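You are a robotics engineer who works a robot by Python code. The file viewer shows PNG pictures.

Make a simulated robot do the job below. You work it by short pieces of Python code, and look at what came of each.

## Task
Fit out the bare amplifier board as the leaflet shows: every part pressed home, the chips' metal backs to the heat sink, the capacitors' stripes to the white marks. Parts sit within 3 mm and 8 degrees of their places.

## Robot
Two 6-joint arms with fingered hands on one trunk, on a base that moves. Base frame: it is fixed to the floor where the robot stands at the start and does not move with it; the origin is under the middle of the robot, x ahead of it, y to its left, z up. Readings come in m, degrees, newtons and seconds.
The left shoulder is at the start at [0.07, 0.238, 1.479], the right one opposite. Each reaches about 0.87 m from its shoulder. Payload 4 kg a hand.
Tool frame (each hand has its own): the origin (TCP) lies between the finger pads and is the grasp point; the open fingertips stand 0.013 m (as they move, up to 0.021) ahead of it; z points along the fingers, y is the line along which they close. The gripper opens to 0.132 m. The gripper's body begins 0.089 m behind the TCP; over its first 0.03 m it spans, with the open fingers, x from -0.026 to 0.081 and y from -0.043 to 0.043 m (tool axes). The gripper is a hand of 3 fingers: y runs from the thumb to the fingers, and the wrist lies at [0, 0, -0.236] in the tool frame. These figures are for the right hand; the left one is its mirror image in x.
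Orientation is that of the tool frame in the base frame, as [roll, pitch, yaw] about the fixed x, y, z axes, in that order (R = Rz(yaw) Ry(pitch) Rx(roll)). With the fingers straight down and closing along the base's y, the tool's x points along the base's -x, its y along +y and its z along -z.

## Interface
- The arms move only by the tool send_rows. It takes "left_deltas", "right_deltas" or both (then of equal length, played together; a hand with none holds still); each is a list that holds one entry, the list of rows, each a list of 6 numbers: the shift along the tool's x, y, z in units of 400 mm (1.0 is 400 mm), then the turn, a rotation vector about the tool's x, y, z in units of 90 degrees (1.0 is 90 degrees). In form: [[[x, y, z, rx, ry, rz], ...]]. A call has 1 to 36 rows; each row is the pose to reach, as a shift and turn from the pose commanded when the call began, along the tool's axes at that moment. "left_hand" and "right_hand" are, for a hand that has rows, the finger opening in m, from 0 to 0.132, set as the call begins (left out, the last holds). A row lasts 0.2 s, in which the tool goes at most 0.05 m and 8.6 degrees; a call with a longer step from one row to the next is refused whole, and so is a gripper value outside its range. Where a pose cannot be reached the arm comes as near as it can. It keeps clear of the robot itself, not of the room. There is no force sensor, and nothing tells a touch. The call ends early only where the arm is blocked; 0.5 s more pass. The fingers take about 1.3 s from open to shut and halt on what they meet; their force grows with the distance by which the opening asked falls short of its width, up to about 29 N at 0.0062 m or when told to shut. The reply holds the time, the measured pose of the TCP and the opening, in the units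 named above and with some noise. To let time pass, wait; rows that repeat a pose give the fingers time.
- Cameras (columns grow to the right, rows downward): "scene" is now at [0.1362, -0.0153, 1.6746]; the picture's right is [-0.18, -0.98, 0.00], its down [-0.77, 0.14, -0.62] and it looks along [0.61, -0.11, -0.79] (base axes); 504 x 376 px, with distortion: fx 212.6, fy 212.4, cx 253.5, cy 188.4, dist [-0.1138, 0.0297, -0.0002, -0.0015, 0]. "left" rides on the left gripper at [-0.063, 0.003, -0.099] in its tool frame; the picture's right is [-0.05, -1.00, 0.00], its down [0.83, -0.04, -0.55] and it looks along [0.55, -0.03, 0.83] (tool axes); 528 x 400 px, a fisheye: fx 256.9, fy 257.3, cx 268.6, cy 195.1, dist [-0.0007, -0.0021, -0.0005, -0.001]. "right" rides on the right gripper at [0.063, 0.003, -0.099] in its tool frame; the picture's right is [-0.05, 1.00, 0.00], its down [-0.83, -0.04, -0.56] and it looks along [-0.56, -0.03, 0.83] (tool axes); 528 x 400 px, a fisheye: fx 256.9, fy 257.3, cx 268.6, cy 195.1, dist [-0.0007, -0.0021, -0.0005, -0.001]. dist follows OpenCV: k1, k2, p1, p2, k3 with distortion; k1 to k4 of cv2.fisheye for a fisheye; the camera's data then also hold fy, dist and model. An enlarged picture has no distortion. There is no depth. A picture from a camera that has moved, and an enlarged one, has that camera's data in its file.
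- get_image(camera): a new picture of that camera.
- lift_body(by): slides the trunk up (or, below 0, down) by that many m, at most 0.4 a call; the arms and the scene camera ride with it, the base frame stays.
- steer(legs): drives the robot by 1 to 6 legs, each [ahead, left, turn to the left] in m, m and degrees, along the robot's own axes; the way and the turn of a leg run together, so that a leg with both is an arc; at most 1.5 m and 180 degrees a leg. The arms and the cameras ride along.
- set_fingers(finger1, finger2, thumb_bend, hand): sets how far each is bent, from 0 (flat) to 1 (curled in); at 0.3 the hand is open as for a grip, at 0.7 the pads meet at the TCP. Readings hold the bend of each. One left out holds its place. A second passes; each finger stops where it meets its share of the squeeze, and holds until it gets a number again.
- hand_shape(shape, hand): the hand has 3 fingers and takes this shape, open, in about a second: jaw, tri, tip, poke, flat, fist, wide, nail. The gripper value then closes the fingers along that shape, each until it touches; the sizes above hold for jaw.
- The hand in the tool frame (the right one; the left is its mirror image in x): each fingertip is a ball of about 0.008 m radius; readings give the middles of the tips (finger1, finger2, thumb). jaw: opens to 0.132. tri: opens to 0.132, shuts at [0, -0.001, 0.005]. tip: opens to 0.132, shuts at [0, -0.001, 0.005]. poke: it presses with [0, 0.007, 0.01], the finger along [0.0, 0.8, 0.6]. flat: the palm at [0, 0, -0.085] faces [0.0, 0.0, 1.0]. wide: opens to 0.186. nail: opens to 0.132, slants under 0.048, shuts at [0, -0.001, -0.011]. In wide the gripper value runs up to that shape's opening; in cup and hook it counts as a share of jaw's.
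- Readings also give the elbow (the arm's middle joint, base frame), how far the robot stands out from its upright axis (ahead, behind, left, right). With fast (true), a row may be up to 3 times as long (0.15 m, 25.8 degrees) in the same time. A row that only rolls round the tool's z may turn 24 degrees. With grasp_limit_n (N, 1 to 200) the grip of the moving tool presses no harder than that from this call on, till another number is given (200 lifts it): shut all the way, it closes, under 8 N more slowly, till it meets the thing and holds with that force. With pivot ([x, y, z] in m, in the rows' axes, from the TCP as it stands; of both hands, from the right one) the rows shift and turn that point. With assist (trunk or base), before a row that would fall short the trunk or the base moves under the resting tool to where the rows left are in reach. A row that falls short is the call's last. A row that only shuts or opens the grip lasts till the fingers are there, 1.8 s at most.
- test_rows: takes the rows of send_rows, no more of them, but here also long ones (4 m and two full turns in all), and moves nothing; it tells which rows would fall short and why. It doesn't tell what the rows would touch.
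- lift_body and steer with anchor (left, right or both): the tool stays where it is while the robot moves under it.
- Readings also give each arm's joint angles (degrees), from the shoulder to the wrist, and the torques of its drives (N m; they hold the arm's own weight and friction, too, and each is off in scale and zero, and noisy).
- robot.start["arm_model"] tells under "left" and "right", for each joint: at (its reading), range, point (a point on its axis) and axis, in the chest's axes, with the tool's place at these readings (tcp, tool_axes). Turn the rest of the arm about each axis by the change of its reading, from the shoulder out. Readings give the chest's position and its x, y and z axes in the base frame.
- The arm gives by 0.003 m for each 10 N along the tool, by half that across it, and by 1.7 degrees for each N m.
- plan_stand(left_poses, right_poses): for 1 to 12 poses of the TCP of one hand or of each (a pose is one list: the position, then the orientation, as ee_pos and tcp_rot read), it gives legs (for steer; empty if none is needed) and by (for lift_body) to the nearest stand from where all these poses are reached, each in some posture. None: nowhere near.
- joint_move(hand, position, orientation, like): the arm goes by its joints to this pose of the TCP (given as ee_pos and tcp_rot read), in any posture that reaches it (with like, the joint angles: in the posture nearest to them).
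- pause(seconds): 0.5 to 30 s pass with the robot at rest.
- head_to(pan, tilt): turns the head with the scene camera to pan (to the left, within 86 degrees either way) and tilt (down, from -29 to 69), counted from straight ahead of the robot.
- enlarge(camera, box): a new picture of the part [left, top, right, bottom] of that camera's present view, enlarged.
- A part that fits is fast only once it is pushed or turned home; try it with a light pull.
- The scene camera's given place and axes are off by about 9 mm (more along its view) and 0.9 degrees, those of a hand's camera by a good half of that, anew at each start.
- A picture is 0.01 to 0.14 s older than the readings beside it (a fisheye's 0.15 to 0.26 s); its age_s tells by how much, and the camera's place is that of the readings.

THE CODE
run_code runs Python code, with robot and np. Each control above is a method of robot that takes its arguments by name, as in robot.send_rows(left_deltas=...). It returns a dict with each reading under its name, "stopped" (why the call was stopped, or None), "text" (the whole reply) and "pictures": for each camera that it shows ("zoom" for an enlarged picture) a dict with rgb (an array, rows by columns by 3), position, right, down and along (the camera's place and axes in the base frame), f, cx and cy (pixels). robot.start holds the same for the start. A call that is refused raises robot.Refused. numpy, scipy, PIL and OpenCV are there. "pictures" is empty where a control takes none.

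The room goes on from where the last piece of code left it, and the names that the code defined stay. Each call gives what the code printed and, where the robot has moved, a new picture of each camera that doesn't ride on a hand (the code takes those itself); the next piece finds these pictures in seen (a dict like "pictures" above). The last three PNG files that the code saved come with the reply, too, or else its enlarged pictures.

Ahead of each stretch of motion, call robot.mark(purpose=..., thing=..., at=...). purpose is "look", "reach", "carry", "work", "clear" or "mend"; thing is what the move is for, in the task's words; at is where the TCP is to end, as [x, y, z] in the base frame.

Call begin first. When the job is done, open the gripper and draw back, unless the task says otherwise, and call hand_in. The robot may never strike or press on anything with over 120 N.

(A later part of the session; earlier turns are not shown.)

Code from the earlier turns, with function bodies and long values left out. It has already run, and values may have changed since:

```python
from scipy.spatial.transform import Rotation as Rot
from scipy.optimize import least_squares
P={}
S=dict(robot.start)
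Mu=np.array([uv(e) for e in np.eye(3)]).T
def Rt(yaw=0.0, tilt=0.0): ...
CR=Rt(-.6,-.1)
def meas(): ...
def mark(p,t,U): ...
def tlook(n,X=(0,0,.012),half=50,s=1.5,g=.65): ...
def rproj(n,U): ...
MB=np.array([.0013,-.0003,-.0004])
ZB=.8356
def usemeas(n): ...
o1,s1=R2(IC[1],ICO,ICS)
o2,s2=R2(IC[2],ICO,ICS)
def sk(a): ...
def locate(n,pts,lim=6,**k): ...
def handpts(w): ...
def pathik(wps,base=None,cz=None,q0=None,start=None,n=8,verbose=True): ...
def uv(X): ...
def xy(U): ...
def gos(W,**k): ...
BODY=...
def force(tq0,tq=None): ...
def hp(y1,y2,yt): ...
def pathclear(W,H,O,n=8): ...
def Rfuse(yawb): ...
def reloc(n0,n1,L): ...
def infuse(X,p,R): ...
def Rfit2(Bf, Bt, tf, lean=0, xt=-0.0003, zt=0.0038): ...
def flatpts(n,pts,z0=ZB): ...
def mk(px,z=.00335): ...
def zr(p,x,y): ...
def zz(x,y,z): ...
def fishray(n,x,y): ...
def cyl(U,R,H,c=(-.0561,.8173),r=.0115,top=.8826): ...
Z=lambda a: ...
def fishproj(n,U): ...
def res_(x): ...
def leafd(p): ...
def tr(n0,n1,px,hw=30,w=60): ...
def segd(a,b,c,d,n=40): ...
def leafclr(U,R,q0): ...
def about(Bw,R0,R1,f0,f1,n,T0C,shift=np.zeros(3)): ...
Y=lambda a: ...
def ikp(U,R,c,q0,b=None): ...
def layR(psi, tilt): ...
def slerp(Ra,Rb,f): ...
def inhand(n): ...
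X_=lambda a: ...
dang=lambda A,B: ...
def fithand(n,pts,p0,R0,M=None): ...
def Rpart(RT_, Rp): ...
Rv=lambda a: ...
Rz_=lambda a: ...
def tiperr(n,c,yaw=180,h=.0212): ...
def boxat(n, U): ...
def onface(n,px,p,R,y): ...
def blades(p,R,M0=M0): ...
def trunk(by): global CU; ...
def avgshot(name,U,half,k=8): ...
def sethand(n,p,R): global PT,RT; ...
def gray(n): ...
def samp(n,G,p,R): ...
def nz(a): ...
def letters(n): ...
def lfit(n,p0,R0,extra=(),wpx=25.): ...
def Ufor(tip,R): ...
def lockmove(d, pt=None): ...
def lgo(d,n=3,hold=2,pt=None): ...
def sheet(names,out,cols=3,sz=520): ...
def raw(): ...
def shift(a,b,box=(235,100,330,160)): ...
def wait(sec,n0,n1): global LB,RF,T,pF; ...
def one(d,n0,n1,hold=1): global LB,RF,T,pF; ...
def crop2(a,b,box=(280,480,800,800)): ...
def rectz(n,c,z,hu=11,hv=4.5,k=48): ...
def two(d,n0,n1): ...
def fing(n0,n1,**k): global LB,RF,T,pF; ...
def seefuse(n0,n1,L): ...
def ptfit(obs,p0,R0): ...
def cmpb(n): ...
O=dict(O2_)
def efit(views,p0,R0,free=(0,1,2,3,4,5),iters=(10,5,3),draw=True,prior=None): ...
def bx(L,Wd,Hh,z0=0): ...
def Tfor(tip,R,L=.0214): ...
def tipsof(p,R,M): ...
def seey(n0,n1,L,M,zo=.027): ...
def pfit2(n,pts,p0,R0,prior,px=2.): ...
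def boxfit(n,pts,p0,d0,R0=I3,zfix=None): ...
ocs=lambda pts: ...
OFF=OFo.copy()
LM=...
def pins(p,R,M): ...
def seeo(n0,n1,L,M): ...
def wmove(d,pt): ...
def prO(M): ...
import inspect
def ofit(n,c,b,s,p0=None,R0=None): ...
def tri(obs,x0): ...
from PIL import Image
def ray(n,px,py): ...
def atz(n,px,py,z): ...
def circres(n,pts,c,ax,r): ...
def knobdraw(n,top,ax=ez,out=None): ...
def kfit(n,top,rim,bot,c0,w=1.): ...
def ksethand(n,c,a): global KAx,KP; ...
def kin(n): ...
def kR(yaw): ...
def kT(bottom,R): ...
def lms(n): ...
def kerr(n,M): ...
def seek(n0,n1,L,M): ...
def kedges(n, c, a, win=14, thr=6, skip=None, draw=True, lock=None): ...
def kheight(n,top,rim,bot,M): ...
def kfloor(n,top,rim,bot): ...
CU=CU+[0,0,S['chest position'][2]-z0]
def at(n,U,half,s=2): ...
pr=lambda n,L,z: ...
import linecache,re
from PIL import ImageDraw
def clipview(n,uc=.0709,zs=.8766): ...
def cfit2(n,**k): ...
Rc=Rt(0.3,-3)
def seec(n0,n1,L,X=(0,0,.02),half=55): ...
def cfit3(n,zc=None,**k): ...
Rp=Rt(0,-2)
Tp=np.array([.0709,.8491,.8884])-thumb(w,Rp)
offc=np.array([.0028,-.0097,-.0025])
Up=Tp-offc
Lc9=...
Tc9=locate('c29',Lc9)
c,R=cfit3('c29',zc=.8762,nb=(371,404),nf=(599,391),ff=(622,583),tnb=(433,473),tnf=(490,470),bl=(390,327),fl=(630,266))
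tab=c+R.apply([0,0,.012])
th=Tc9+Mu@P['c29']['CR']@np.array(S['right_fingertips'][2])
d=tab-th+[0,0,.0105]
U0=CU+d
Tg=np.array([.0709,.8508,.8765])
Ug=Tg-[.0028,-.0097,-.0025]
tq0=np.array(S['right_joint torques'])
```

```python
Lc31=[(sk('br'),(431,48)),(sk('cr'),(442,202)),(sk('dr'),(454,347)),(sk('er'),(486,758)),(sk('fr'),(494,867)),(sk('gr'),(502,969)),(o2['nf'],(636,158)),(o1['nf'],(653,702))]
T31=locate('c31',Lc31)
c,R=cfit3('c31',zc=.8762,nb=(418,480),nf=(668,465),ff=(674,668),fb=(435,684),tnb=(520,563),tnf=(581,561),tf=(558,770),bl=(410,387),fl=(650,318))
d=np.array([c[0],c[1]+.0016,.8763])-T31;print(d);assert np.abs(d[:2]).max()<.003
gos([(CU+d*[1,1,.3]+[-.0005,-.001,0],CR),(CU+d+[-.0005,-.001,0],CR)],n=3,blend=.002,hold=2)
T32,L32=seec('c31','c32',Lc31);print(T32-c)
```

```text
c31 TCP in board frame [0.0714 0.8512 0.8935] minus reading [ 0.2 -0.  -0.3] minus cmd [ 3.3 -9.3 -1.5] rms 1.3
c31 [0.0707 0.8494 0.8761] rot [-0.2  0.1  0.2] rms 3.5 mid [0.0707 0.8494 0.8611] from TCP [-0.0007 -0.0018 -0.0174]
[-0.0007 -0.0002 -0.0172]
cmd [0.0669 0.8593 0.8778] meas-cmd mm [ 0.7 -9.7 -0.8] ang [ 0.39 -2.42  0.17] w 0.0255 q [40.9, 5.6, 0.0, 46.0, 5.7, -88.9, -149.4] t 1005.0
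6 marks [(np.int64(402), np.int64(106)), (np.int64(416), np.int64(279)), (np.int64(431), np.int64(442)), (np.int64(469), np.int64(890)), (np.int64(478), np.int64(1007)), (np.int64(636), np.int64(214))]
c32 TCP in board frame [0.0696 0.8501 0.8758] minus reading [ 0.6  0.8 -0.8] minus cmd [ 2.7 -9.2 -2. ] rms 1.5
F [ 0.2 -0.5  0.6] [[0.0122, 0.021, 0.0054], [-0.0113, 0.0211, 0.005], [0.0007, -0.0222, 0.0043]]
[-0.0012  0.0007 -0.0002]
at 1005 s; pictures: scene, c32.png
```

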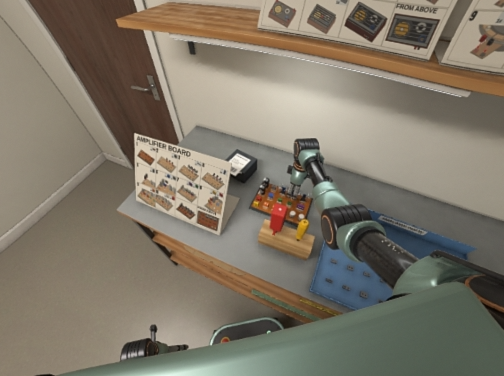

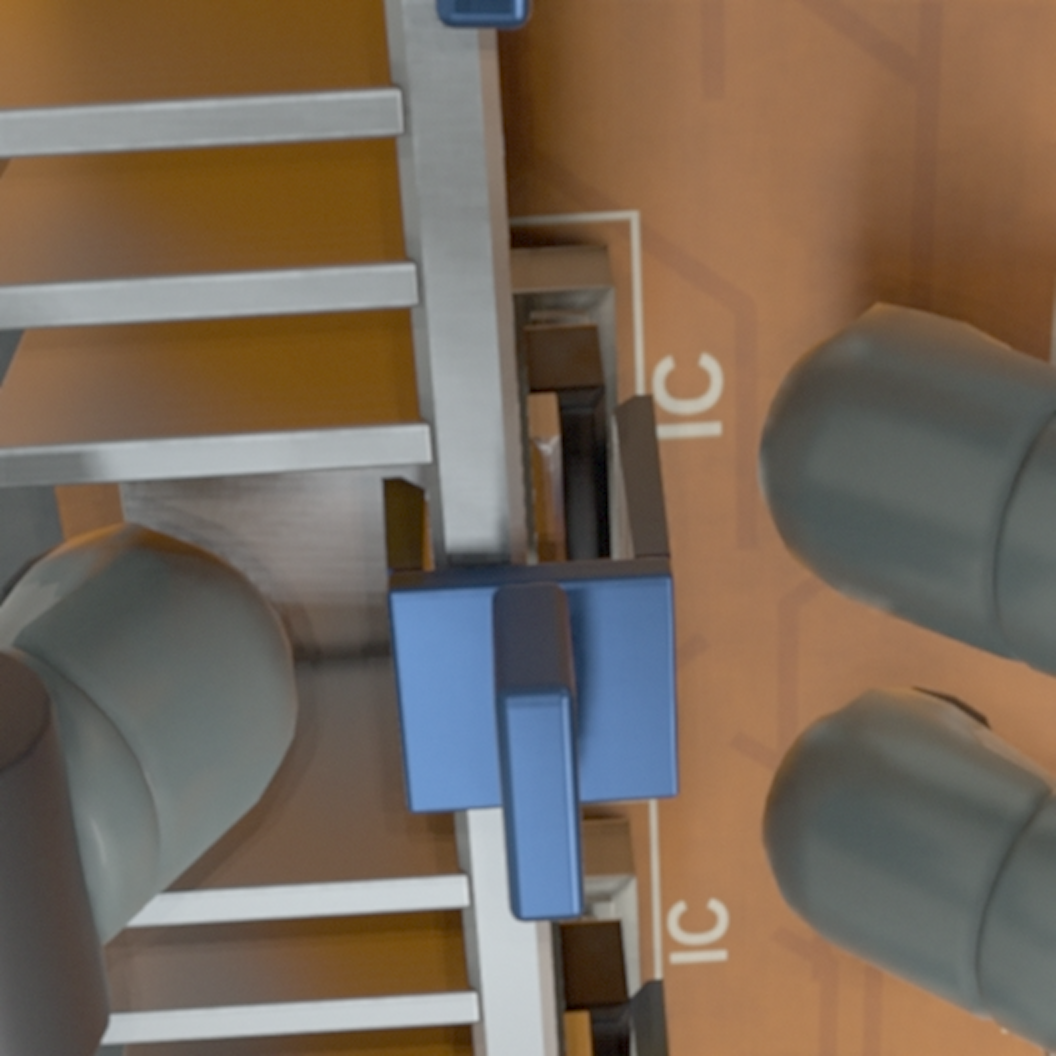

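```python
gos([(CU+[.0008,.0008,0],CR)],n=1,hold=2,grip=.0105,limit=4);print(S['right_fingertips'])
T33,L33=seec('c32','c33',L32)
gos([(CU+[0,0,.003],CR)],n=2,hold=2)
T34,L34=seec('c33','c34',L33)
```

```text
cmd [0.0677 0.8601 0.8778] meas-cmd mm [ 0.5 -8.7 -1.4] ang [ 0.34 -2.38  0.22] w 0.0129 q [41.2, 5.7, 0.0, 45.5, 5.7, -88.7, -149.5] t 1006.0
[[0.0118, 0.013, 0.0053], [-0.0118, 0.0142, 0.0046], [0.0006, -0.0143, 0.0045]]
6 marks [(np.int64(422), np.int64(106)), (np.int64(435), np.int64(278)), (np.int64(449), np.int64(441)), (np.int64(485), np.int64(889)), (np.int64(494), np.int64(1006)), (np.int64(650), np.int64(213))]
c33 TCP in board frame [0.0696 0.851  0.8758] minus reading [ 0.1 -0.1 -0.2] minus cmd [ 1.9 -9.1 -2. ] rms 1.4
F [0.9 0.6 0.5] [[0.0118, 0.013, 0.0053], [-0.0118, 0.0142, 0.0046], [0.0006, -0.0143, 0.0045]]
cmd [0.0677 0.8601 0.8808] meas-cmd mm [ 0.8 -9.1 -2.5] ang [ 0.35 -2.4   0.21] w 0.0123 q [40.7, 5.8, 0.0, 46.7, 5.8, -89.4, -149.4] t 1007.2
6 marks [(np.int64(414), np.int64(119)), (np.int64(427), np.int64(288)), (np.int64(441), np.int64(447)), (np.int64(478), np.int64(888)), (np.int64(487), np.int64(1003)), (np.int64(641), np.int64(221))]
c34 TCP in board frame [0.0707 0.8506 0.8776] minus reading [ 0.8 -0.1 -0.3] minus cmd [ 3.  -9.6 -3.2] rms 1.2
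F [ 0.8 -1.1  2.8] [[0.0124, 0.0129, 0.0044], [-0.0118, 0.0142, 0.0046], [0.0006, -0.0143, 0.0045]]
at 1007 s; pictures: scene, c33.png, c34.png
```

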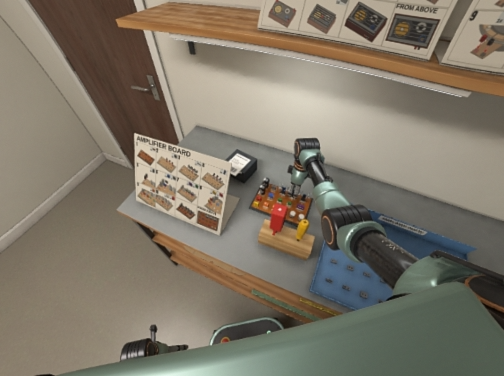

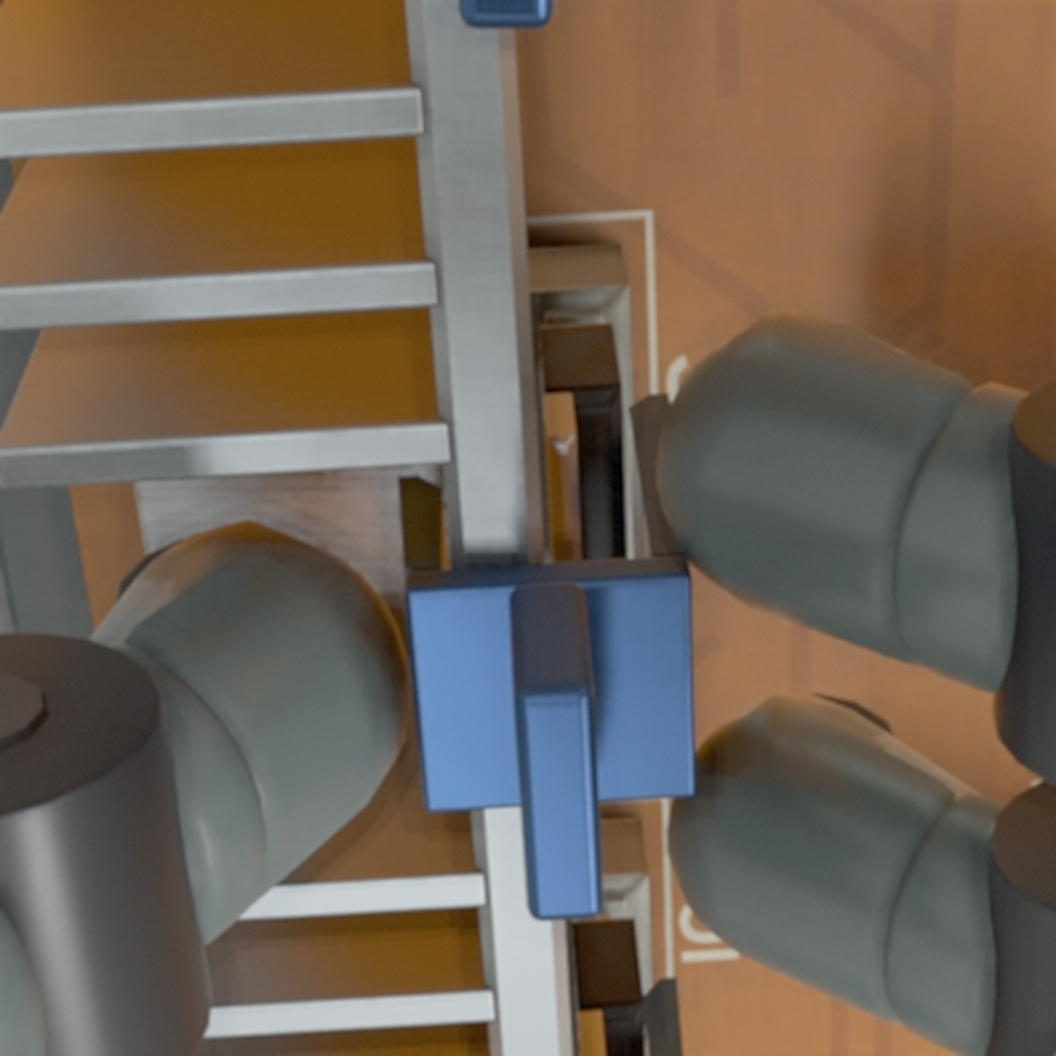

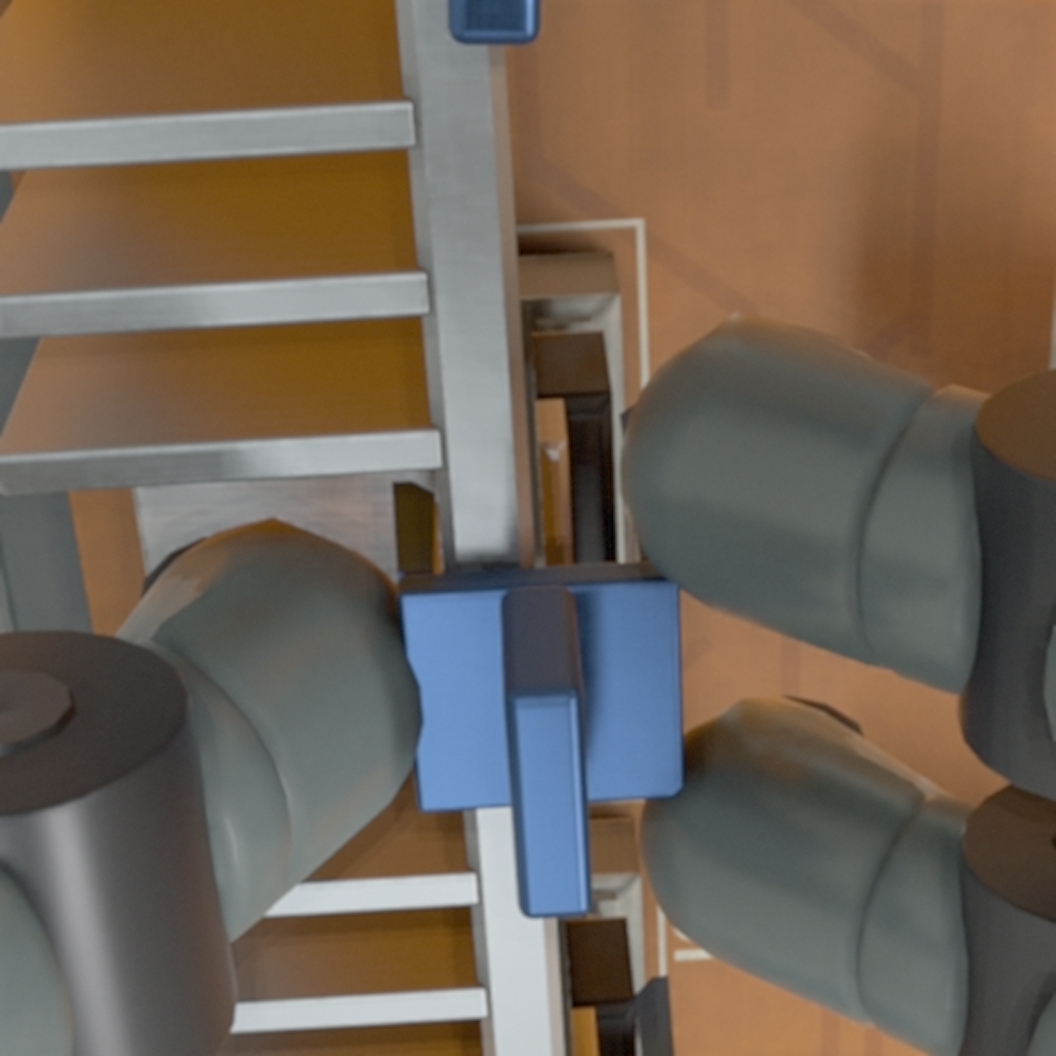

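```python
parts=['clip1','tab1','clip2','tab2','clip3','tab3','sink','C1','C2','BR','RL','F1','F2','TONE','A3','A1','O1','O2','VOL','BASS','TREB']
def dist(p,r,k):
    lo,hi=map(np.array,O[k])
    if k in('C1','C2','VOL','BASS','TREB'):
        c=(lo+hi)/2;dr=np.hypot(p[:,0]-c[0],p[:,1]-c[1])-.011;dz=p[:,2]-hi[2]
        return (np.where((dr>0)&(dz>0),np.hypot(dr,dz),np.maximum(dr,dz))-r)
    q=np.maximum(lo-p,p-hi);return np.linalg.norm(np.maximum(q,0),axis=1)+np.minimum(q.max(1),0)-r
LOG=[];seen_t=set()
for n,p in P.items():
    if not isinstance(p,dict) or 'S' not in p: continue
    s_=p['S'];t=s_['clock']
    if t<190 or t>980 or t in seen_t: continue
    T_=p['T'] if 'T' in p and np.abs(p['T']-uv(np.array(s_['right_ee_pos']))-MB).max()<.006 else uv(np.array(s_['right_ee_pos']))+MB
    if T_[0]>.2: continue
    seen_t.add(t);R=Mu@Rot.from_euler('xyz',s_['right_tcp_rot'],degrees=True).as_matrix();ft=np.array(s_['right_fingertips'])
    Hh=np.vstack([hp(ft[0,1],ft[1,1],ft[2,1]),BODY]);pp=Hh[:,:3]@R.T+T_
    LOG.append((t,n,T_,{k:(dist(pp,Hh[:,3],k).min(),dist(pp,Hh[:,3],k).argmin()) for k in parts}))
LOG.sort(key=lambda r:r[0]);print(len(LOG))
for k in parts:
    c=(np.array(O[k][0])+O[k][1])/2
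    ev=[(t,n,round(d[k][0]*1000,1),int(d[k][1])) for t,n,T_,d in LOG if d[k][0]<.002 and np.hypot(*(T_[:2]-c[:2]))>.016]
    print(k,ev)
```

```text
202
clip1 []
tab1 []
clip2 []
tab2 []
clip3 []
tab3 [(581.8, 'o8', np.float64(1.7), 11)]
sink [(220.8, 'g16', np.float64(-13.2), 0)]
C1 []
C2 []
BR []
RL [(644.4, 's3', np.float64(1.2), 6), (645.3, 's4', np.float64(1.7), 6), (646.2, 's5', np.float64(1.5), 6), (647.1, 's6', np.float64(1.6), 6), (654.5, 's10', np.float64(1.9), 8)]
F1 []
F2 []
TONE [(498.5, 'm2', np.float64(-4.1), 4), (500.3, 'm3', np.float64(-7.3), 8), (501.6, 'm4', np.float64(-9.1), 8), (504.9, 'm6', np.float64(-2.7), 4), (507.4, 'm7', np.float64(-4.7), 8), (508.6, 'm8', np.float64(-3.3), 8), (509.6, 'm9', np.float64(-2.8), 8), (536.4, 'm20', np.float64(2.0), 5), (539.0, 'm21', np.float64(-1.0), 6)]
A3 [(643.1, 's2', np.float64(1.7), 0), (648.9, 's7', np.float64(2.0), 0), (667.1, 't3', np.float64(2.0), 3), (669.1, 't4', np.float64(0.9), 2), (670.4, 't5', np.float64(0.5), 2), (684.3, 'v1', np.float64(-0.9), 45), (686.6, 'v2', np.float64(-0.8), 45), (687.8, 'v3', np.float64(-0.8), 45), (700.3, 'v11', np.float64(0.8), 4)]
A1 [(607.1, 'q5', np.float64(-3.1), 21), (609.6, 'q6', np.float64(-4.9), 21), (611.0, 'q8', np.float64(-4.8), 21), (612.7, 'd4', np.float64(-4.3), 21), (613.5, 'q12', np.float64(-6.3), 21), (626.5, 'r3b', np.float64(-0.7), 45), (641.2, 's1', np.float64(-6.9), 42), (643.1, 's2', np.float64(-0.6), 23), (644.4, 's3', np.float64(0.4), 23), (645.3, 's4', np.float64(0.0), 23), (646.2, 's5', np.float64(-0.0), 23), (647.1, 's6', np.float64(0.1), 23), (648.9, 's7', np.float64(0.9), 24), (653.2, 's9', np.float64(1.5), 21), (654.5, 's10', np.float64(1.4), 22), (656.6, 's11', np.float64(1.4), 25), (667.1, 't3', np.float64(1.5), 3), (674.0, 'u1', np.float64(1.0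), 2), (675.4, 'u2', np.float64(-0.4), 4), (676.7, 'u3', np.float64(-0.7), 4), (678.9, 'u4', np.float64(-2.4), 5), (681.3, 'u5', np.float64(1.3), 2), (684.3, 'v1', np.float64(0.8), 42), (691.5, 'v4', np.float64(-0.7), 2), (693.2, 'v5', np.float64(-0.3), 3), (694.3, 'v6', np.float64(-0.2), 3), (695.8, 'v7', np.float64(1.1), 3), (697.1, 'v8', np.float64(0.8), 4), (698.6, 'v9', np.float64(1.0), 4)]
O1 [(618.9, 'q14', np.float64(-5.9), 4), (650.5, 's8', np.float64(1.6), 21), (656.6, 's11', np.float64(0.2), 21), (658.7, 's12', np.float64(0.7), 21), (663.4, 't1', np.float64(-6.8), 1), (664.6, 't2', np.float64(-10.0), 3), (750.1, 'z14', np.float64(1.7), 3), (751.0, 'z15', np.float64(1.4), 4), (753.7, 'z18', np.float64(1.4), 3), (778.7, 'z47', np.float64(1.3), 4), (779.6, 'z48', np.float64(1.5), 5), (780.4, 'z49', np.float64(1.1), 5), (781.1, 'z50', np.float64(0.9), 4), (782.4, 'z51', np.float64(0.8), 4), (783.7, 'z52', np.float64(0.2), 5), (784.6, 'z53', np.float64(1.2), 5), (785.5, 'z54', np.float64(1.3), 5), (786.0, 'z56', np.float64(1.3), 5), (787.3, 'z57', np.float64(1.6), 5), (788.6, 'z58', np.float64(1.5), 5), (789.5, 'z60', np.float64(1.3), 5), (790.4, 'z61', np.float64(0.9), 4), (790.9, 'z63', np.float64(1.0), 4), (895.9, 'b9', np.float64(-0.5), 43), (896.8, 'b10', np.float64(0.2), 43), (898.1, 'b11', np.float64(0.6), 44), (898.9, 'b12', np.float64(-0.8), 44), (901.5, 'b13', np.float64(-2.3), 42)]
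O2 []
VOL [(498.5, 'm2', np.float64(-1.5), 23), (500.3, 'm3', np.float64(-8.6), 25), (501.6, 'm4', np.float64(-8.6), 25), (503.1, 'm5', np.float64(-0.9), 23), (504.9, 'm6', np.float64(-1.6), 23), (507.4, 'm7', np.float64(-6.6), 25), (508.6, 'm8', np.float64(-6.6), 25), (509.6, 'm9', np.float64(-6.6), 25), (510.9, 'm10', np.float64(1.3), 22), (532.7, 'm17', np.float64(0.9), 22), (536.4, 'm20', np.float64(-0.1), 25), (539.0, 'm21', np.float64(-4.2), 25)]
BASS [(498.5, 'm2', np.float64(1.0), 21), (500.3, 'm3', np.float64(-1.8), 21), (501.6, 'm4', np.float64(-1.8), 21), (503.1, 'm5', np.float64(-0.9), 21), (504.9, 'm6', np.float64(-1.2), 21), (507.4, 'm7', np.float64(-3.2), 21), (508.6, 'm8', np.float64(-3.2), 21), (509.6, 'm9', np.float64(-3.2), 21), (510.9, 'm10', np.float64(-1.4), 21)]
TREB []
at 1007 s; pictures: none, as the robot has not moved
```

```python
for k in ('clip1','tab1','clip2','tab2','clip3','tab3','C1','C2','BR','RL','F1','F2'):
    c=(np.array(O[k][0])+O[k][1])/2
    ev=sorted([(round(float(d[k][0])*1000,1),t,n) for t,n,T_,d in LOG if np.hypot(*(T_[:2]-c[:2]))>.016])[:4];print(k,ev)
for n in ('g7','g17','g12'): print(n,P[n]['S']['clock'],P[n]['s'])
try:
    cfit3('g7',zc=.8762,nb=(237,393),nf=(422,393),ff=(420,548),fb=(241,548),tnb=(304,455),tnf=(353,455),tf=(329,611),bl=(235,329),fl=(420,289))
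    cfit3('g17',zc=.8762,nb=(214,392),nf=(399,372),ff=(416,525),fb=(240,545),tnb=(279,445),tnf=(326,441),tf=(323,597),bl=(213,330),fl=(397,270))
except Exception as ex: print(ex)
cfit3('f7',zc=.8762,nb=(341,632),nf=(570,635),ff=(585,830),fb=(366,827),tnb=(393,701),tnf=(445,700),tf=(443,897),fl=(624,516))
cfit3('f3',zc=.8762,nb=(479,935),nf=(646,922),ff=(670,1040),fb=(507,1050),tnb=(525,1021),tnf=(566,1019),fl=(677,758))
cfit3('c29',zc=.8762,nb=(467,970),nf=(662,952),fl=(683,785),bl=(470,925))
```

```text
clip1 [(7.2, 468.8, 'n8'), (7.6, 473.4, 'n10'), (9.4, 472.2, 'n9'), (25.3, 441.8, 'e4')]
tab1 [(8.0, 468.8, 'n8'), (8.9, 473.4, 'n10'), (10.1, 472.2, 'n9'), (24.9, 441.8, 'e4')]
clip2 [(9.7, 492.8, 'm0'), (14.0, 490.2, 'n4'), (15.5, 473.4, 'n10'), (15.7, 491.5, 'n5')]
tab2 [(7.7, 492.8, 'm0'), (9.3, 473.4, 'n10'), (11.1, 472.2, 'n9'), (12.5, 468.8, 'n8')]
clip3 [(3.6, 581.8, 'o8'), (4.8, 584.0, 'o9'), (5.6, 576.4, 'o6'), (5.8, 585.4, 'o10')]
tab3 [(1.7, 581.8, 'o8'), (2.6, 584.0, 'o9'), (3.7, 576.4, 'o6'), (3.9, 585.4, 'o10')]
C1 [(19.5, 441.8, 'e4'), (22.2, 437.8, 'e3'), (26.0, 435.9, 'e2'), (31.5, 447.5, 'p1')]
C2 [(5.4, 675.4, 'u2'), (5.8, 678.9, 'u4'), (5.9, 676.7, 'u3'), (6.0, 626.5, 'r3b')]
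BR [(3.1, 441.8, 'e4'), (11.9, 437.8, 'e3'), (17.7, 220.8, 'g16'), (17.9, 435.9, 'e2')]
RL [(1.2, 644.4, 's3'), (1.5, 646.2, 's5'), (1.6, 647.1, 's6'), (1.7, 645.3, 's4')]
F1 [(3.9, 539.0, 'm21'), (4.2, 536.4, 'm20'), (5.4, 534.2, 'm18'), (5.8, 535.1, 'm19')]
F2 [(3.5, 501.6, 'm4'), (3.9, 503.1, 'm5'), (5.8, 508.6, 'm8'), (6.1, 509.6, 'm9')]
g7 159.3 1.5
g17 227.8 1.5
g12 194.5 1.5
g7 [0.1154 0.8497 0.876 ] rot [-0.2  0.4 -2.7] rms 2.9 mid [0.1153 0.8496 0.861 ] from TCP [-0.0037  0.0044 -0.0329]
g17 [0.0261 0.8493 0.8759] rot [-0.1  0.1  3.1] rms 3.2 mid [0.0261 0.8492 0.8609] from TCP [-0.0028  0.0056 -0.034 ]
f7 [0.1159 0.8488 0.8755] rot [-0.5  0.3 -3.5] rms 2.4 mid [0.1159 0.8487 0.8605] from TCP [-0.0067  0.0375 -0.0691]
f3 [0.0268 0.8485 0.8761] rot [0.  0.9 2.2] rms 1.2 mid [0.0266 0.8485 0.8611] from TCP [-0.0958  0.0371 -0.0686]
c29 [0.0264 0.8482 0.8775] rot [ 1.6  5.4 12. ] rms 15.9 mid [0.0249 0.8485 0.8626] from TCP [-0.0422  0.02   -0.0287]
at 1007 s; pictures: none, as the robot has not moved
```

```python
ks=sorted([k for k in linecache.cache if re.match(r'code\d+$',k)],key=lambda k:int(k[4:])); print(ks[-1])
out=[]
for k in ks:
    i=int(k[4:])
    if not 112<i<420: continue
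    L=linecache.cache[k][2]
    for j,l in enumerate(L):
        if "mark('clear'" in l:
            prev=''.join(linecache.cache[f'code{i-1}'][2])
            pl=[x.strip()[:170] for x in prev.split('\n') if re.search(r'go\(|gos\(|grip\(|pull\(|fingers\(',x)]
            out.append(f'## {k} '+l.strip()[:70]+'\n  before: '+' | '.join(pl[-3:])+'\n  here: '+' | '.join(x.strip()[:150] for x in L if re.search(r'go\(|gos\(|grip\(|pull\(',x))[:420])
print('\n'.join(out)[:15000])
```

```text
code752
## code163 mark('clear','capacitor C1',[-.05,.85,.92])
  before: go([CU+[.0014,-.001,-.005]],n=3,hold=1);print(S['right_joint torques'],meas()[0]+MB) | go([np.array([-.0562,.8692,.8635]),np.array([-.057,.8698,.8680])],n=7,hold=2,blend=.001);print(S['right_joint torques'],meas()[0]+MB)
  here: go([CU+[0,0,-.002]],grip=.034,n=1,hold=2,quiet=True) | go([CU+[0,0,.035],CU+[.004,-.015,.058]],hold=1,blend=.015,step=.02)
## code181 mark('clear','capacitor C2',[-.04,.825,.925])
  before: go([np.array([CU0[0]+.0005,CU0[1],.868]),np.array([CU0[0]-.0005,CU0[1]+.0005,.8740])],n=7,hold=2,blend=.001);print(S['right_joint torques'],meas()[0]+MB)
  here: go([CU+[0,0,-.002]],grip=.033,n=1,hold=2,quiet=True) | go([CU+[0,0,.03],CU+[.012,.012,.053]],hold=1,blend=.015,step=.02)
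## code193 mark('clear',thing,CU+to)
  before: go([np.array([CU0[0]+.0007,CU0[1]-.0003,zn]),np.array([CU0[0]-.0003,CU0[1]+.0003,zn+dz])],n=n,hold=2,blend=.001);print('pull',S['right_joint torques'],meas()[0]+MB)
  here: go([CU+[0,0,-.0025]],grip=w,n=1,hold=1,quiet=True) | gos([(CU+[0,0,up],CR),(CU+to,CR if R is None else R)],hold=1,blend=.015,step=.025)
## code238 mark('clear','relay',[-.01,.79,.91])
  before: go([np.array([CU0[0],CU0[1],.8505])],n=3,hold=0,quiet=True) | go([CU+[0,0,.002]],grip=.025,n=1,hold=1,quiet=True)
  here: go([U+[0,0,.004],U+[0,0,.022],U+[.02,0,.045]],blend=.01,hold=0,step=.02)
## code265 mark('clear','green capacitor in F1',(.03,.795,.915))
  before: 
  here: gos([np.array([.0262,.8045,.8745]),np.array([.0262,.8035,.885])],n=4,hold=0,blend=.003,quiet=True) | gos([(np.array([.035,.795,.915]),Rp1(0,12))],grip=.014,n=2,hold=1)
## code329 mark('clear','second green capacitor in F2',(.085,.80,.91))
  before: 
  here: go([CU+[.0003,-.001,-.006]],n=4,hold=1) | gos([U0+[-.0008,.003,-.004],U0+[-.0008,.003,.006]],n=4,hold=0,blend=.003,quiet=True) | gos([(np.array([.078,.797,.905]),Rp2(-65,10,a=21.5,pre=0))],grip=.03,n=3,hold=1)
## code349 mark('clear','purple tone part in TONE',(.125,.795,.915))
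  before: go([np.array([.1084,.8058,.8635])],n=1,hold=1);print(S['right_joint torques'],force(tqf),meas()[0]+MB) | go([np.array([.1083,.8059,.8655])],n=1,hold=2);print(S['right_joint torques'],force(tqf),meas()[0]+MB)
  here: go([np.array([.1098,.8048,.856]),np.array([.1128,.8022,.8440])],n=6,hold=1,blend=.002);print(force(tqf),meas()[0]+MB) | go([np.array([.1094,.8050,.8578])],n=3,hold=1,quiet=True);print(force(tqf),meas()[0]+MB) | go([CU+[0,-.0012,0]],grip=.011,n=1,hold=0,quiet=True) | gos([(CU+[0,-.0005,.024],CR),(np.array([.12,.79,.912]),CR)],n=5,hold=1,blend=.008)
at 1007 s; pictures: none, as the robot has not moved
```

```python
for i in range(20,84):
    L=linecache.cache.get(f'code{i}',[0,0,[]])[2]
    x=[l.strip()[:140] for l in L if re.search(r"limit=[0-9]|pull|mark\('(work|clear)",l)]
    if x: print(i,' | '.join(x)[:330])
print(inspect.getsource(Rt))
PB={'TONE':((.1161,.8056),.0297,.0068,.8671),'F2':((.068,.8057),.017,.008,.860),'F1':((.0263,.8056),.017,.008,.860),'RL':((-.0163,.8114),.0195,.0149,.860),
    'O2':((.0206,.761),.01775,.013,.8603),'O1':((-.0175,.761),.01775,.013,.8603),'A3':((-.0578,.7791),.019,.0065,.858),'A1':((-.0577,.7489),.019,.0065,.858)}
def contact(k,R,dz):
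    # TCP and opening at which thumb and fingers meet the part; the ball centres lie dz under its top
    (u,v),l,t,top=PB[k];A=Mu@R;lo=np.array([u-l/2,v-t/2,.8]);hi=np.array([u+l/2,v+t/2,top])
    def res(x):
        T_=np.array([u,x[0],x[1]]);w=x[2];B=T_+np.array([[0,-(.0085+w/2),.0045],[.012,.008+w/2,.0055],[-.012,.008+w/2,.0055]])@A.T
        d=np.linalg.norm(np.maximum(0,np.maximum(lo-B,B-hi)),axis=1)-[.0084,.0075,.0075]
        return [d[0],d[1:].min(),(max(B[0,2],B[1,2])-(top-dz))]
    s=least_squares(res,[v,top,t],x_scale=.001);return np.array([u,s.x[0],s.x[1]]),s.x[2]
for k in PB:
    Ok={a:b for a,b in O.items() if a!=k};res=[]
    for tilt in (-12,-6,0,6,12,18):
        R=Rt(0,tilt);T_,w=contact(k,R,.003);Hh=np.vstack([handpts(w+.007),BODY]);pp=Hh[:,:3]@(Mu@R).T+T_
        d={a:dist(pp,Hh[:,3],a).min() for a in Ok};a=min(d,key=d.get);res.append(f'{tilt}:{a} {d[a]*1000:.1f}')
    print(k,T_.round(4),round(w,4),res)
```

```text
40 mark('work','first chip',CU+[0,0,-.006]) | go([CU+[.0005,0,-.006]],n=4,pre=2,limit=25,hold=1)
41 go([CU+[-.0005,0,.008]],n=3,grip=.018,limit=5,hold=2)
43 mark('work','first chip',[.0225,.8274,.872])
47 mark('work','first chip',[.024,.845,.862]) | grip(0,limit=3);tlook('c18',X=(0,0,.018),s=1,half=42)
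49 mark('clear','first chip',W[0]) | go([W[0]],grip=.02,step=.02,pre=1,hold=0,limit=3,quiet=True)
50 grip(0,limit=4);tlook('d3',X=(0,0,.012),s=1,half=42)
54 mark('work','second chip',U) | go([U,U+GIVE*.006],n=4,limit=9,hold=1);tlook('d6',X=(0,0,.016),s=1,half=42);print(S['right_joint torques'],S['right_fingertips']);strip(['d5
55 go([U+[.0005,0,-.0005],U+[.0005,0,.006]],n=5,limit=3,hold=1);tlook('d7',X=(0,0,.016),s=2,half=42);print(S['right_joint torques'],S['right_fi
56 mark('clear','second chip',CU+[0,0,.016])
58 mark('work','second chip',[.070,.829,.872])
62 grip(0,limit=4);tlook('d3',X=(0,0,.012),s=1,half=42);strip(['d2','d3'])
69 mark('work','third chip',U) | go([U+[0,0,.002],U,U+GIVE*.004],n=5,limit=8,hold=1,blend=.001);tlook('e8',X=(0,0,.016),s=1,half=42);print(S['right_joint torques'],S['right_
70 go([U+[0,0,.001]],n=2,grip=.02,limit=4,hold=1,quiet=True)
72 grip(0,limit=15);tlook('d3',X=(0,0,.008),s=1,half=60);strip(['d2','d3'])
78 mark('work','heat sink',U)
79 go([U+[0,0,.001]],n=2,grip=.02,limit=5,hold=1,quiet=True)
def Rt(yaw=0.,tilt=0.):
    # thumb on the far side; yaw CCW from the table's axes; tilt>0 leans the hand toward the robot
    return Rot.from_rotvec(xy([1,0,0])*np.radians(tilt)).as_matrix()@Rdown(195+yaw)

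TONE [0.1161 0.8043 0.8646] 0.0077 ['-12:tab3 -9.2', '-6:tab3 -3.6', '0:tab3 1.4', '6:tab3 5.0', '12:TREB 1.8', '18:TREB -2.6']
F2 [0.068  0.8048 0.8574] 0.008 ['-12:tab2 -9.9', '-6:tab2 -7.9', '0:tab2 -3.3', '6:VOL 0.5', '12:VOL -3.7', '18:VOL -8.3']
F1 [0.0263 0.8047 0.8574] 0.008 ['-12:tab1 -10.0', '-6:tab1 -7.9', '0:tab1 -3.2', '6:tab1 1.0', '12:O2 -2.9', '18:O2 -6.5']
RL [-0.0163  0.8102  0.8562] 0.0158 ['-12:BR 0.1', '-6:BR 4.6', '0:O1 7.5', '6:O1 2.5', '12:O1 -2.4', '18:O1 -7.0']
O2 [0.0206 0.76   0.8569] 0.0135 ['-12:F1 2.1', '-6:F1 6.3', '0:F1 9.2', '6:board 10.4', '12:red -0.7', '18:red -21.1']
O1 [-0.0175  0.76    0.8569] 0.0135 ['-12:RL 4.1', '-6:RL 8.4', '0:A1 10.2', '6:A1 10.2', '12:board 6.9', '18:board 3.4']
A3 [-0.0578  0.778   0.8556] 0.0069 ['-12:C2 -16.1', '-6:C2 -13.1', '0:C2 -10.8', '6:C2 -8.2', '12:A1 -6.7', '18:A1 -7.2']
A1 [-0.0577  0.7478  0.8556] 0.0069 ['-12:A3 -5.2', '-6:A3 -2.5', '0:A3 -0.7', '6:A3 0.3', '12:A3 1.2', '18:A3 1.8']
at 1007 s; pictures: none, as the robot has not moved
```

```python
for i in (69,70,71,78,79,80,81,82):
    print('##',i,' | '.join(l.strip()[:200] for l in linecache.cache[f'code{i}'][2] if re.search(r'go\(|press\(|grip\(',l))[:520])
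BL=lambda w:np.array([[0,-(.0085+w/2),.0045],[.012,.008+w/2,.0055],[-.012,.008+w/2,.0055]]);BRd=np.array([.0084,.0075,.0075])
def contact2(k,R,dz,off):
    (u,v),l,t,top=PB[k];A=Mu@R;lo=np.array([u-l/2,v-t/2,.8]);hi=np.array([u+l/2,v+t/2,top])
    def dd(x): B=x[:3]+BL(x[3])@A.T;return B,np.linalg.norm(np.maximum(0,np.maximum(lo-B,B-hi)),axis=1)-BRd
    def res(x):
        B,d=dd(x);return [B[0,1]-hi[1]-BRd[0],lo[1]-B[1,1]-BRd[1],max(B[0,2],B[1,2])-(top-dz),(B[0,0]+B[1,0])/2-u-off]
    s=least_squares(res,[u,v,top,t],x_scale=.001);B,d=dd(s.x);return s.x[:3],s.x[3],d,B
def Rty(yaw,tilt,roll=0): return Rot.from_rotvec(xy([0,1,0])*np.radians(roll)).as_matrix()@Rt(yaw,tilt)
BEST={}
for k in ('F2','F1','A3','A1'):
    Ok={a:b for a,b in O.items() if a!=k};out=[]
    for yaw in (-20,-28,-36,-44):
        for tilt in (-6,0,5,10,15):
            for roll in (-10,0,10):
                for off in (-.003,0,.003):
                    R=Rty(yaw,tilt,roll);T_,w,d,B=contact2(k,R,.003,off)
                    if w<.001 or d[2]<0 or max(d[:2])>.0003 or abs(B[0,2]-B[1,2])>.004: continue
                    Hh=np.vstack([handpts(w+.006),BODY]);pp=Hh[:,:3]@(Mu@R).T+T_
                    D={a:dist(pp,Hh[:,3],a).min() for a in Ok};a=min(D,key=D.get);out.append((min(D[a],.006)-abs(roll)*1e-4-abs(tilt)*3e-5-abs(yaw+25)*2e-5-abs(off)*.1,round(D[a]*1000,1),a,yaw,tilt,roll,off,T_.round(4),round(w,4),(d[2]*1000).round(1)))
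    out.sort(key=lambda t:-t[0]);BEST[k]=out[0];print(k)
    for o in out[:4]: print('  ',o[1:])
```

```text
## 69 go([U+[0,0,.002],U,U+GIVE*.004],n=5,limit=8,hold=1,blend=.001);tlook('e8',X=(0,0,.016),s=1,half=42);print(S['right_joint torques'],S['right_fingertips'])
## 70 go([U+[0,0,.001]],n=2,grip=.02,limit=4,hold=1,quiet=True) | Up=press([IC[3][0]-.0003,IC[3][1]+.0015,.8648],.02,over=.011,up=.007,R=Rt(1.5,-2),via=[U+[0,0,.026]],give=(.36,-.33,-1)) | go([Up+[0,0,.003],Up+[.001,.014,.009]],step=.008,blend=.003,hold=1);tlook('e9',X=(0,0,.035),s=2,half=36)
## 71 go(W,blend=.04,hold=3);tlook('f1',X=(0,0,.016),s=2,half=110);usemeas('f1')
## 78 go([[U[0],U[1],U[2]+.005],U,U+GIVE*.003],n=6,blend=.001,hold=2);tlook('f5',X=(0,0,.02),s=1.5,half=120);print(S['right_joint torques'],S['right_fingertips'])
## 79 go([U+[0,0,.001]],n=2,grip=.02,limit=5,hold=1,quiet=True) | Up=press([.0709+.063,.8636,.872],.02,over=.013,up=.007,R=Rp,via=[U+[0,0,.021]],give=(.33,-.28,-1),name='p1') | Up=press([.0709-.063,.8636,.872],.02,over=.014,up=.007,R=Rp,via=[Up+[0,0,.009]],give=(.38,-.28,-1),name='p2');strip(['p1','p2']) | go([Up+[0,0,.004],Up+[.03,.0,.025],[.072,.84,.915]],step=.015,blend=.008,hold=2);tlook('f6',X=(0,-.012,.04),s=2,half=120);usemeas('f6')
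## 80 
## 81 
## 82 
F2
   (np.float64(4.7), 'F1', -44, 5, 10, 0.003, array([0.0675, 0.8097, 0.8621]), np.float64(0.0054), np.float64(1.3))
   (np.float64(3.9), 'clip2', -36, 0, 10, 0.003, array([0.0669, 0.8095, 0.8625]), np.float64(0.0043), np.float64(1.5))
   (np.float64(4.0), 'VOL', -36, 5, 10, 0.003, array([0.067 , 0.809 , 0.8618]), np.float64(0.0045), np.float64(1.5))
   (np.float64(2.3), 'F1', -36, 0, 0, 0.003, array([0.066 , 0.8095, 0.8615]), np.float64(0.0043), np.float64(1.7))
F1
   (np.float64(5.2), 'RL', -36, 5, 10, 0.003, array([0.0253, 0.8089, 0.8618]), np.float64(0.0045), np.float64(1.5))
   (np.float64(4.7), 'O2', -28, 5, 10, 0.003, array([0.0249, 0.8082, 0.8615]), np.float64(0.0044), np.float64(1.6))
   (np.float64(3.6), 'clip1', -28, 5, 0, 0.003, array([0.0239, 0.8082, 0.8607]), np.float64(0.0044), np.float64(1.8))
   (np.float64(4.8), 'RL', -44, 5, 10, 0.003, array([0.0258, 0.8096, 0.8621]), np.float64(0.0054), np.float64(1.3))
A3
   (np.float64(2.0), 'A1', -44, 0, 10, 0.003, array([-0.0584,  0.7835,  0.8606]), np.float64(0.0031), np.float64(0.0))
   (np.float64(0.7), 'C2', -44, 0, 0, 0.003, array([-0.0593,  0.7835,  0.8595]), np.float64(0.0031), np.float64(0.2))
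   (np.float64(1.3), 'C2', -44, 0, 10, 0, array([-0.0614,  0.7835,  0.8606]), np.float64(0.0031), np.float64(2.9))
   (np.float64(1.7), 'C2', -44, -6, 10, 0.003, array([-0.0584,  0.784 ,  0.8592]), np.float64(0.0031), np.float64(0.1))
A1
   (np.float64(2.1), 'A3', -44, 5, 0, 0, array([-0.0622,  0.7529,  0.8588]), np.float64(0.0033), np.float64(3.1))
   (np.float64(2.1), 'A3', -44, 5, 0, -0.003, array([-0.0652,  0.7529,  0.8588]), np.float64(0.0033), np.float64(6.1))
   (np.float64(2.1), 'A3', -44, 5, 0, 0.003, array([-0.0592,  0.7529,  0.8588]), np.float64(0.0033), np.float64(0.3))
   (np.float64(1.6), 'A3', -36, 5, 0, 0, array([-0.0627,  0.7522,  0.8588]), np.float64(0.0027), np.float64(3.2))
at 1007 s; pictures: none, as the robot has not moved
```

```python
MO=(P['c34']['T']-P['c34']['m']+P['c31']['T']-P['c31'].get('m',P['c31']['T']-MB)+P['c33']['T']-P['c33']['m'])/3;print(MO)
def Tnow(): return meas()[0]+MO
def ov(n,k,X=(0,0,.012),half=50,T=None):
    tlook(n,X=X,half=half,s=2);usemeas(n);P[n]['m']=meas()[0];P[n]['T']=P[n]['m']+MO if T is None else T
    (u,v),l,t,top=PB[k];im=Image.open(n+'.png').convert('RGB');D=ImageDraw.Draw(im)
    q=[tuple(x) for x in rproj(n,np.array([(u+a*l/2,v+b*t/2,top) for a,b in((1,1),(1,-1),(-1,-1),(-1,1))])-P[n]['T'])];D.line(q+q[:1],fill=(0,255,0),width=1)
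    for x,y in rproj(n,np.array([p for p in LM.values() if p[2]==ZB])-P[n]['T']): D.ellipse([x-4,y-4,x+4,y+4],outline=(0,255,255))
    im.save(n+'.png');print(n,'T',P[n]['T'],'F',force(tq0),S['right_fingertips'])
def goto(k,R,Tg,wo,via=(),up=.018,thing=None):
    global tq0
    off=Tnow()-CU;Hh=np.vstack([handpts(wo),BODY]);Ok={a:b for a,b in O.items()}
    W=list(via)+[(Tg-off+[0,0,up+.012],R),(Tg-off+[0,0,up],R)];pathik(W+[(Tg-off,R)],n=3)
    sv=OFF.copy();OFF[:]=0;print(pathclear([(np.array(a)+off,b) for a,b in W],Hh,Ok));OFF[:]=sv
    mark('reach',thing or k,Tg);gos(W,grip=wo,step=.022,blend=.008,hold=1)
    d=Tg-Tnow();print('d',d);assert np.abs(d[:2]).max()<.008
    gos([(CU+d*[1,1,.25],R),(CU+d,R)],n=3,blend=.002,hold=2);tq0=np.array(S['right_joint torques']);print('off',Tnow()-Tg)
def letgo(w,dz=-.002):
    gos([(CU+[0,0,dz],CR)],n=1,grip=w,hold=3);print(S['right_fingertips'])
mark('clear','middle clip',[.071,.85,.91])
letgo(.026)
assert min(S['right_fingertips'][0][1],S['right_fingertips'][1][1],-S['right_fingertips'][2][1])>.018
gos([(CU+[0,0,.032],CR)],n=3,hold=0)
tlook('c35',X=(0,0,.035),half=50,s=2);usemeas('c35');P['c35']['T']=Tnow()
R5=Rt(0,5);Tg,wc=contact('TONE',R5,.003);print(Tg,wc)
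goto('TONE',R5,Tg,wc+.007,via=[(np.array([.085,.832,.912]),R5)],thing='purple tone block')
ov('t20','TONE')
```

```text
[ 0.0017 -0.0004 -0.0007]
cmd [0.0677 0.8601 0.8788] meas-cmd mm [  0.8 -10.   -1.8] ang [ 0.37 -2.39  0.23] w 0.0246 q [40.7, 5.7, 0.0, 46.4, 5.8, -89.1, -149.5] t 1008.3
[[0.012, 0.0208, 0.0046], [-0.0115, 0.0204, 0.0041], [0.0001, -0.0212, 0.0045]]
cmd [0.0677 0.8601 0.9108] meas-cmd mm [ 0.7 -9.3 -0.7] ang [ 0.36 -2.37  0.25] w 0.0248 q [40.2, 6.1, 0.0, 53.2, 6.1, -95.4, -149.0] t 1009.2
[0.1161 0.8054 0.8676] 0.006374198975684948
 at [0.085 0.832 0.912] q [  29.    5.    0.   71.    2.  -96. -147.] err 0.0 clr 0.069 elbow [0.256 0.546 1.119]
 at [0.114 0.815 0.899] q [  23.    8.    0.   78.    4.  -97. -147.] err 0.0 clr 0.069 elbow [0.284 0.529 1.102]
 at [0.114 0.815 0.887] q [  23.    7.    0.   76.    4.  -95. -147.] err 0.0 clr 0.065 elbow [0.284 0.528 1.102]
 at [0.114 0.815 0.869] q [  23.    7.    0.   73.    4.  -92. -147.] err 0.0 clr 0.055 elbow [0.283 0.527 1.101]
 min [  23.    5.    0.   56.    2.  -97. -149.] max [  38.    8.    0.   78.    5.  -92. -147.] maxstep 8.0 err 0.0 clr 0.055
[(8.9, 'TONE:8.9#21'), (10.1, 'TONE:10.1#21'), (11.0, 'tab2:11.0#0')]
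cmd [0.1137 0.815  0.8869] meas-cmd mm [-0.2 -8.  -2.5] ang [0.31 5.44 0.26] w 0.0135 q [20.6, 7.0, 0.0, 79.6, 3.9, -95.6, -147.1] t 1011.0
d [ 0.0009 -0.0013 -0.0162]
cmd [0.1146 0.8137 0.8707] meas-cmd mm [ 1.3 -9.4 -2.3] ang [0.39 5.41 0.28] w 0.0135 q [19.9, 6.9, 0.0, 77.7, 3.8, -93.0, -147.2] t 1012.2
off [ 0.0015 -0.0014  0.0002]
t20 T [0.1176 0.804  0.8678] F [0. 0. 0.] [[0.0117, 0.0148, 0.0049], [-0.0122, 0.0153, 0.0051], [0.0, -0.016, 0.0041]]
at 1012 s; pictures: scene, c35.png, t20.png
```

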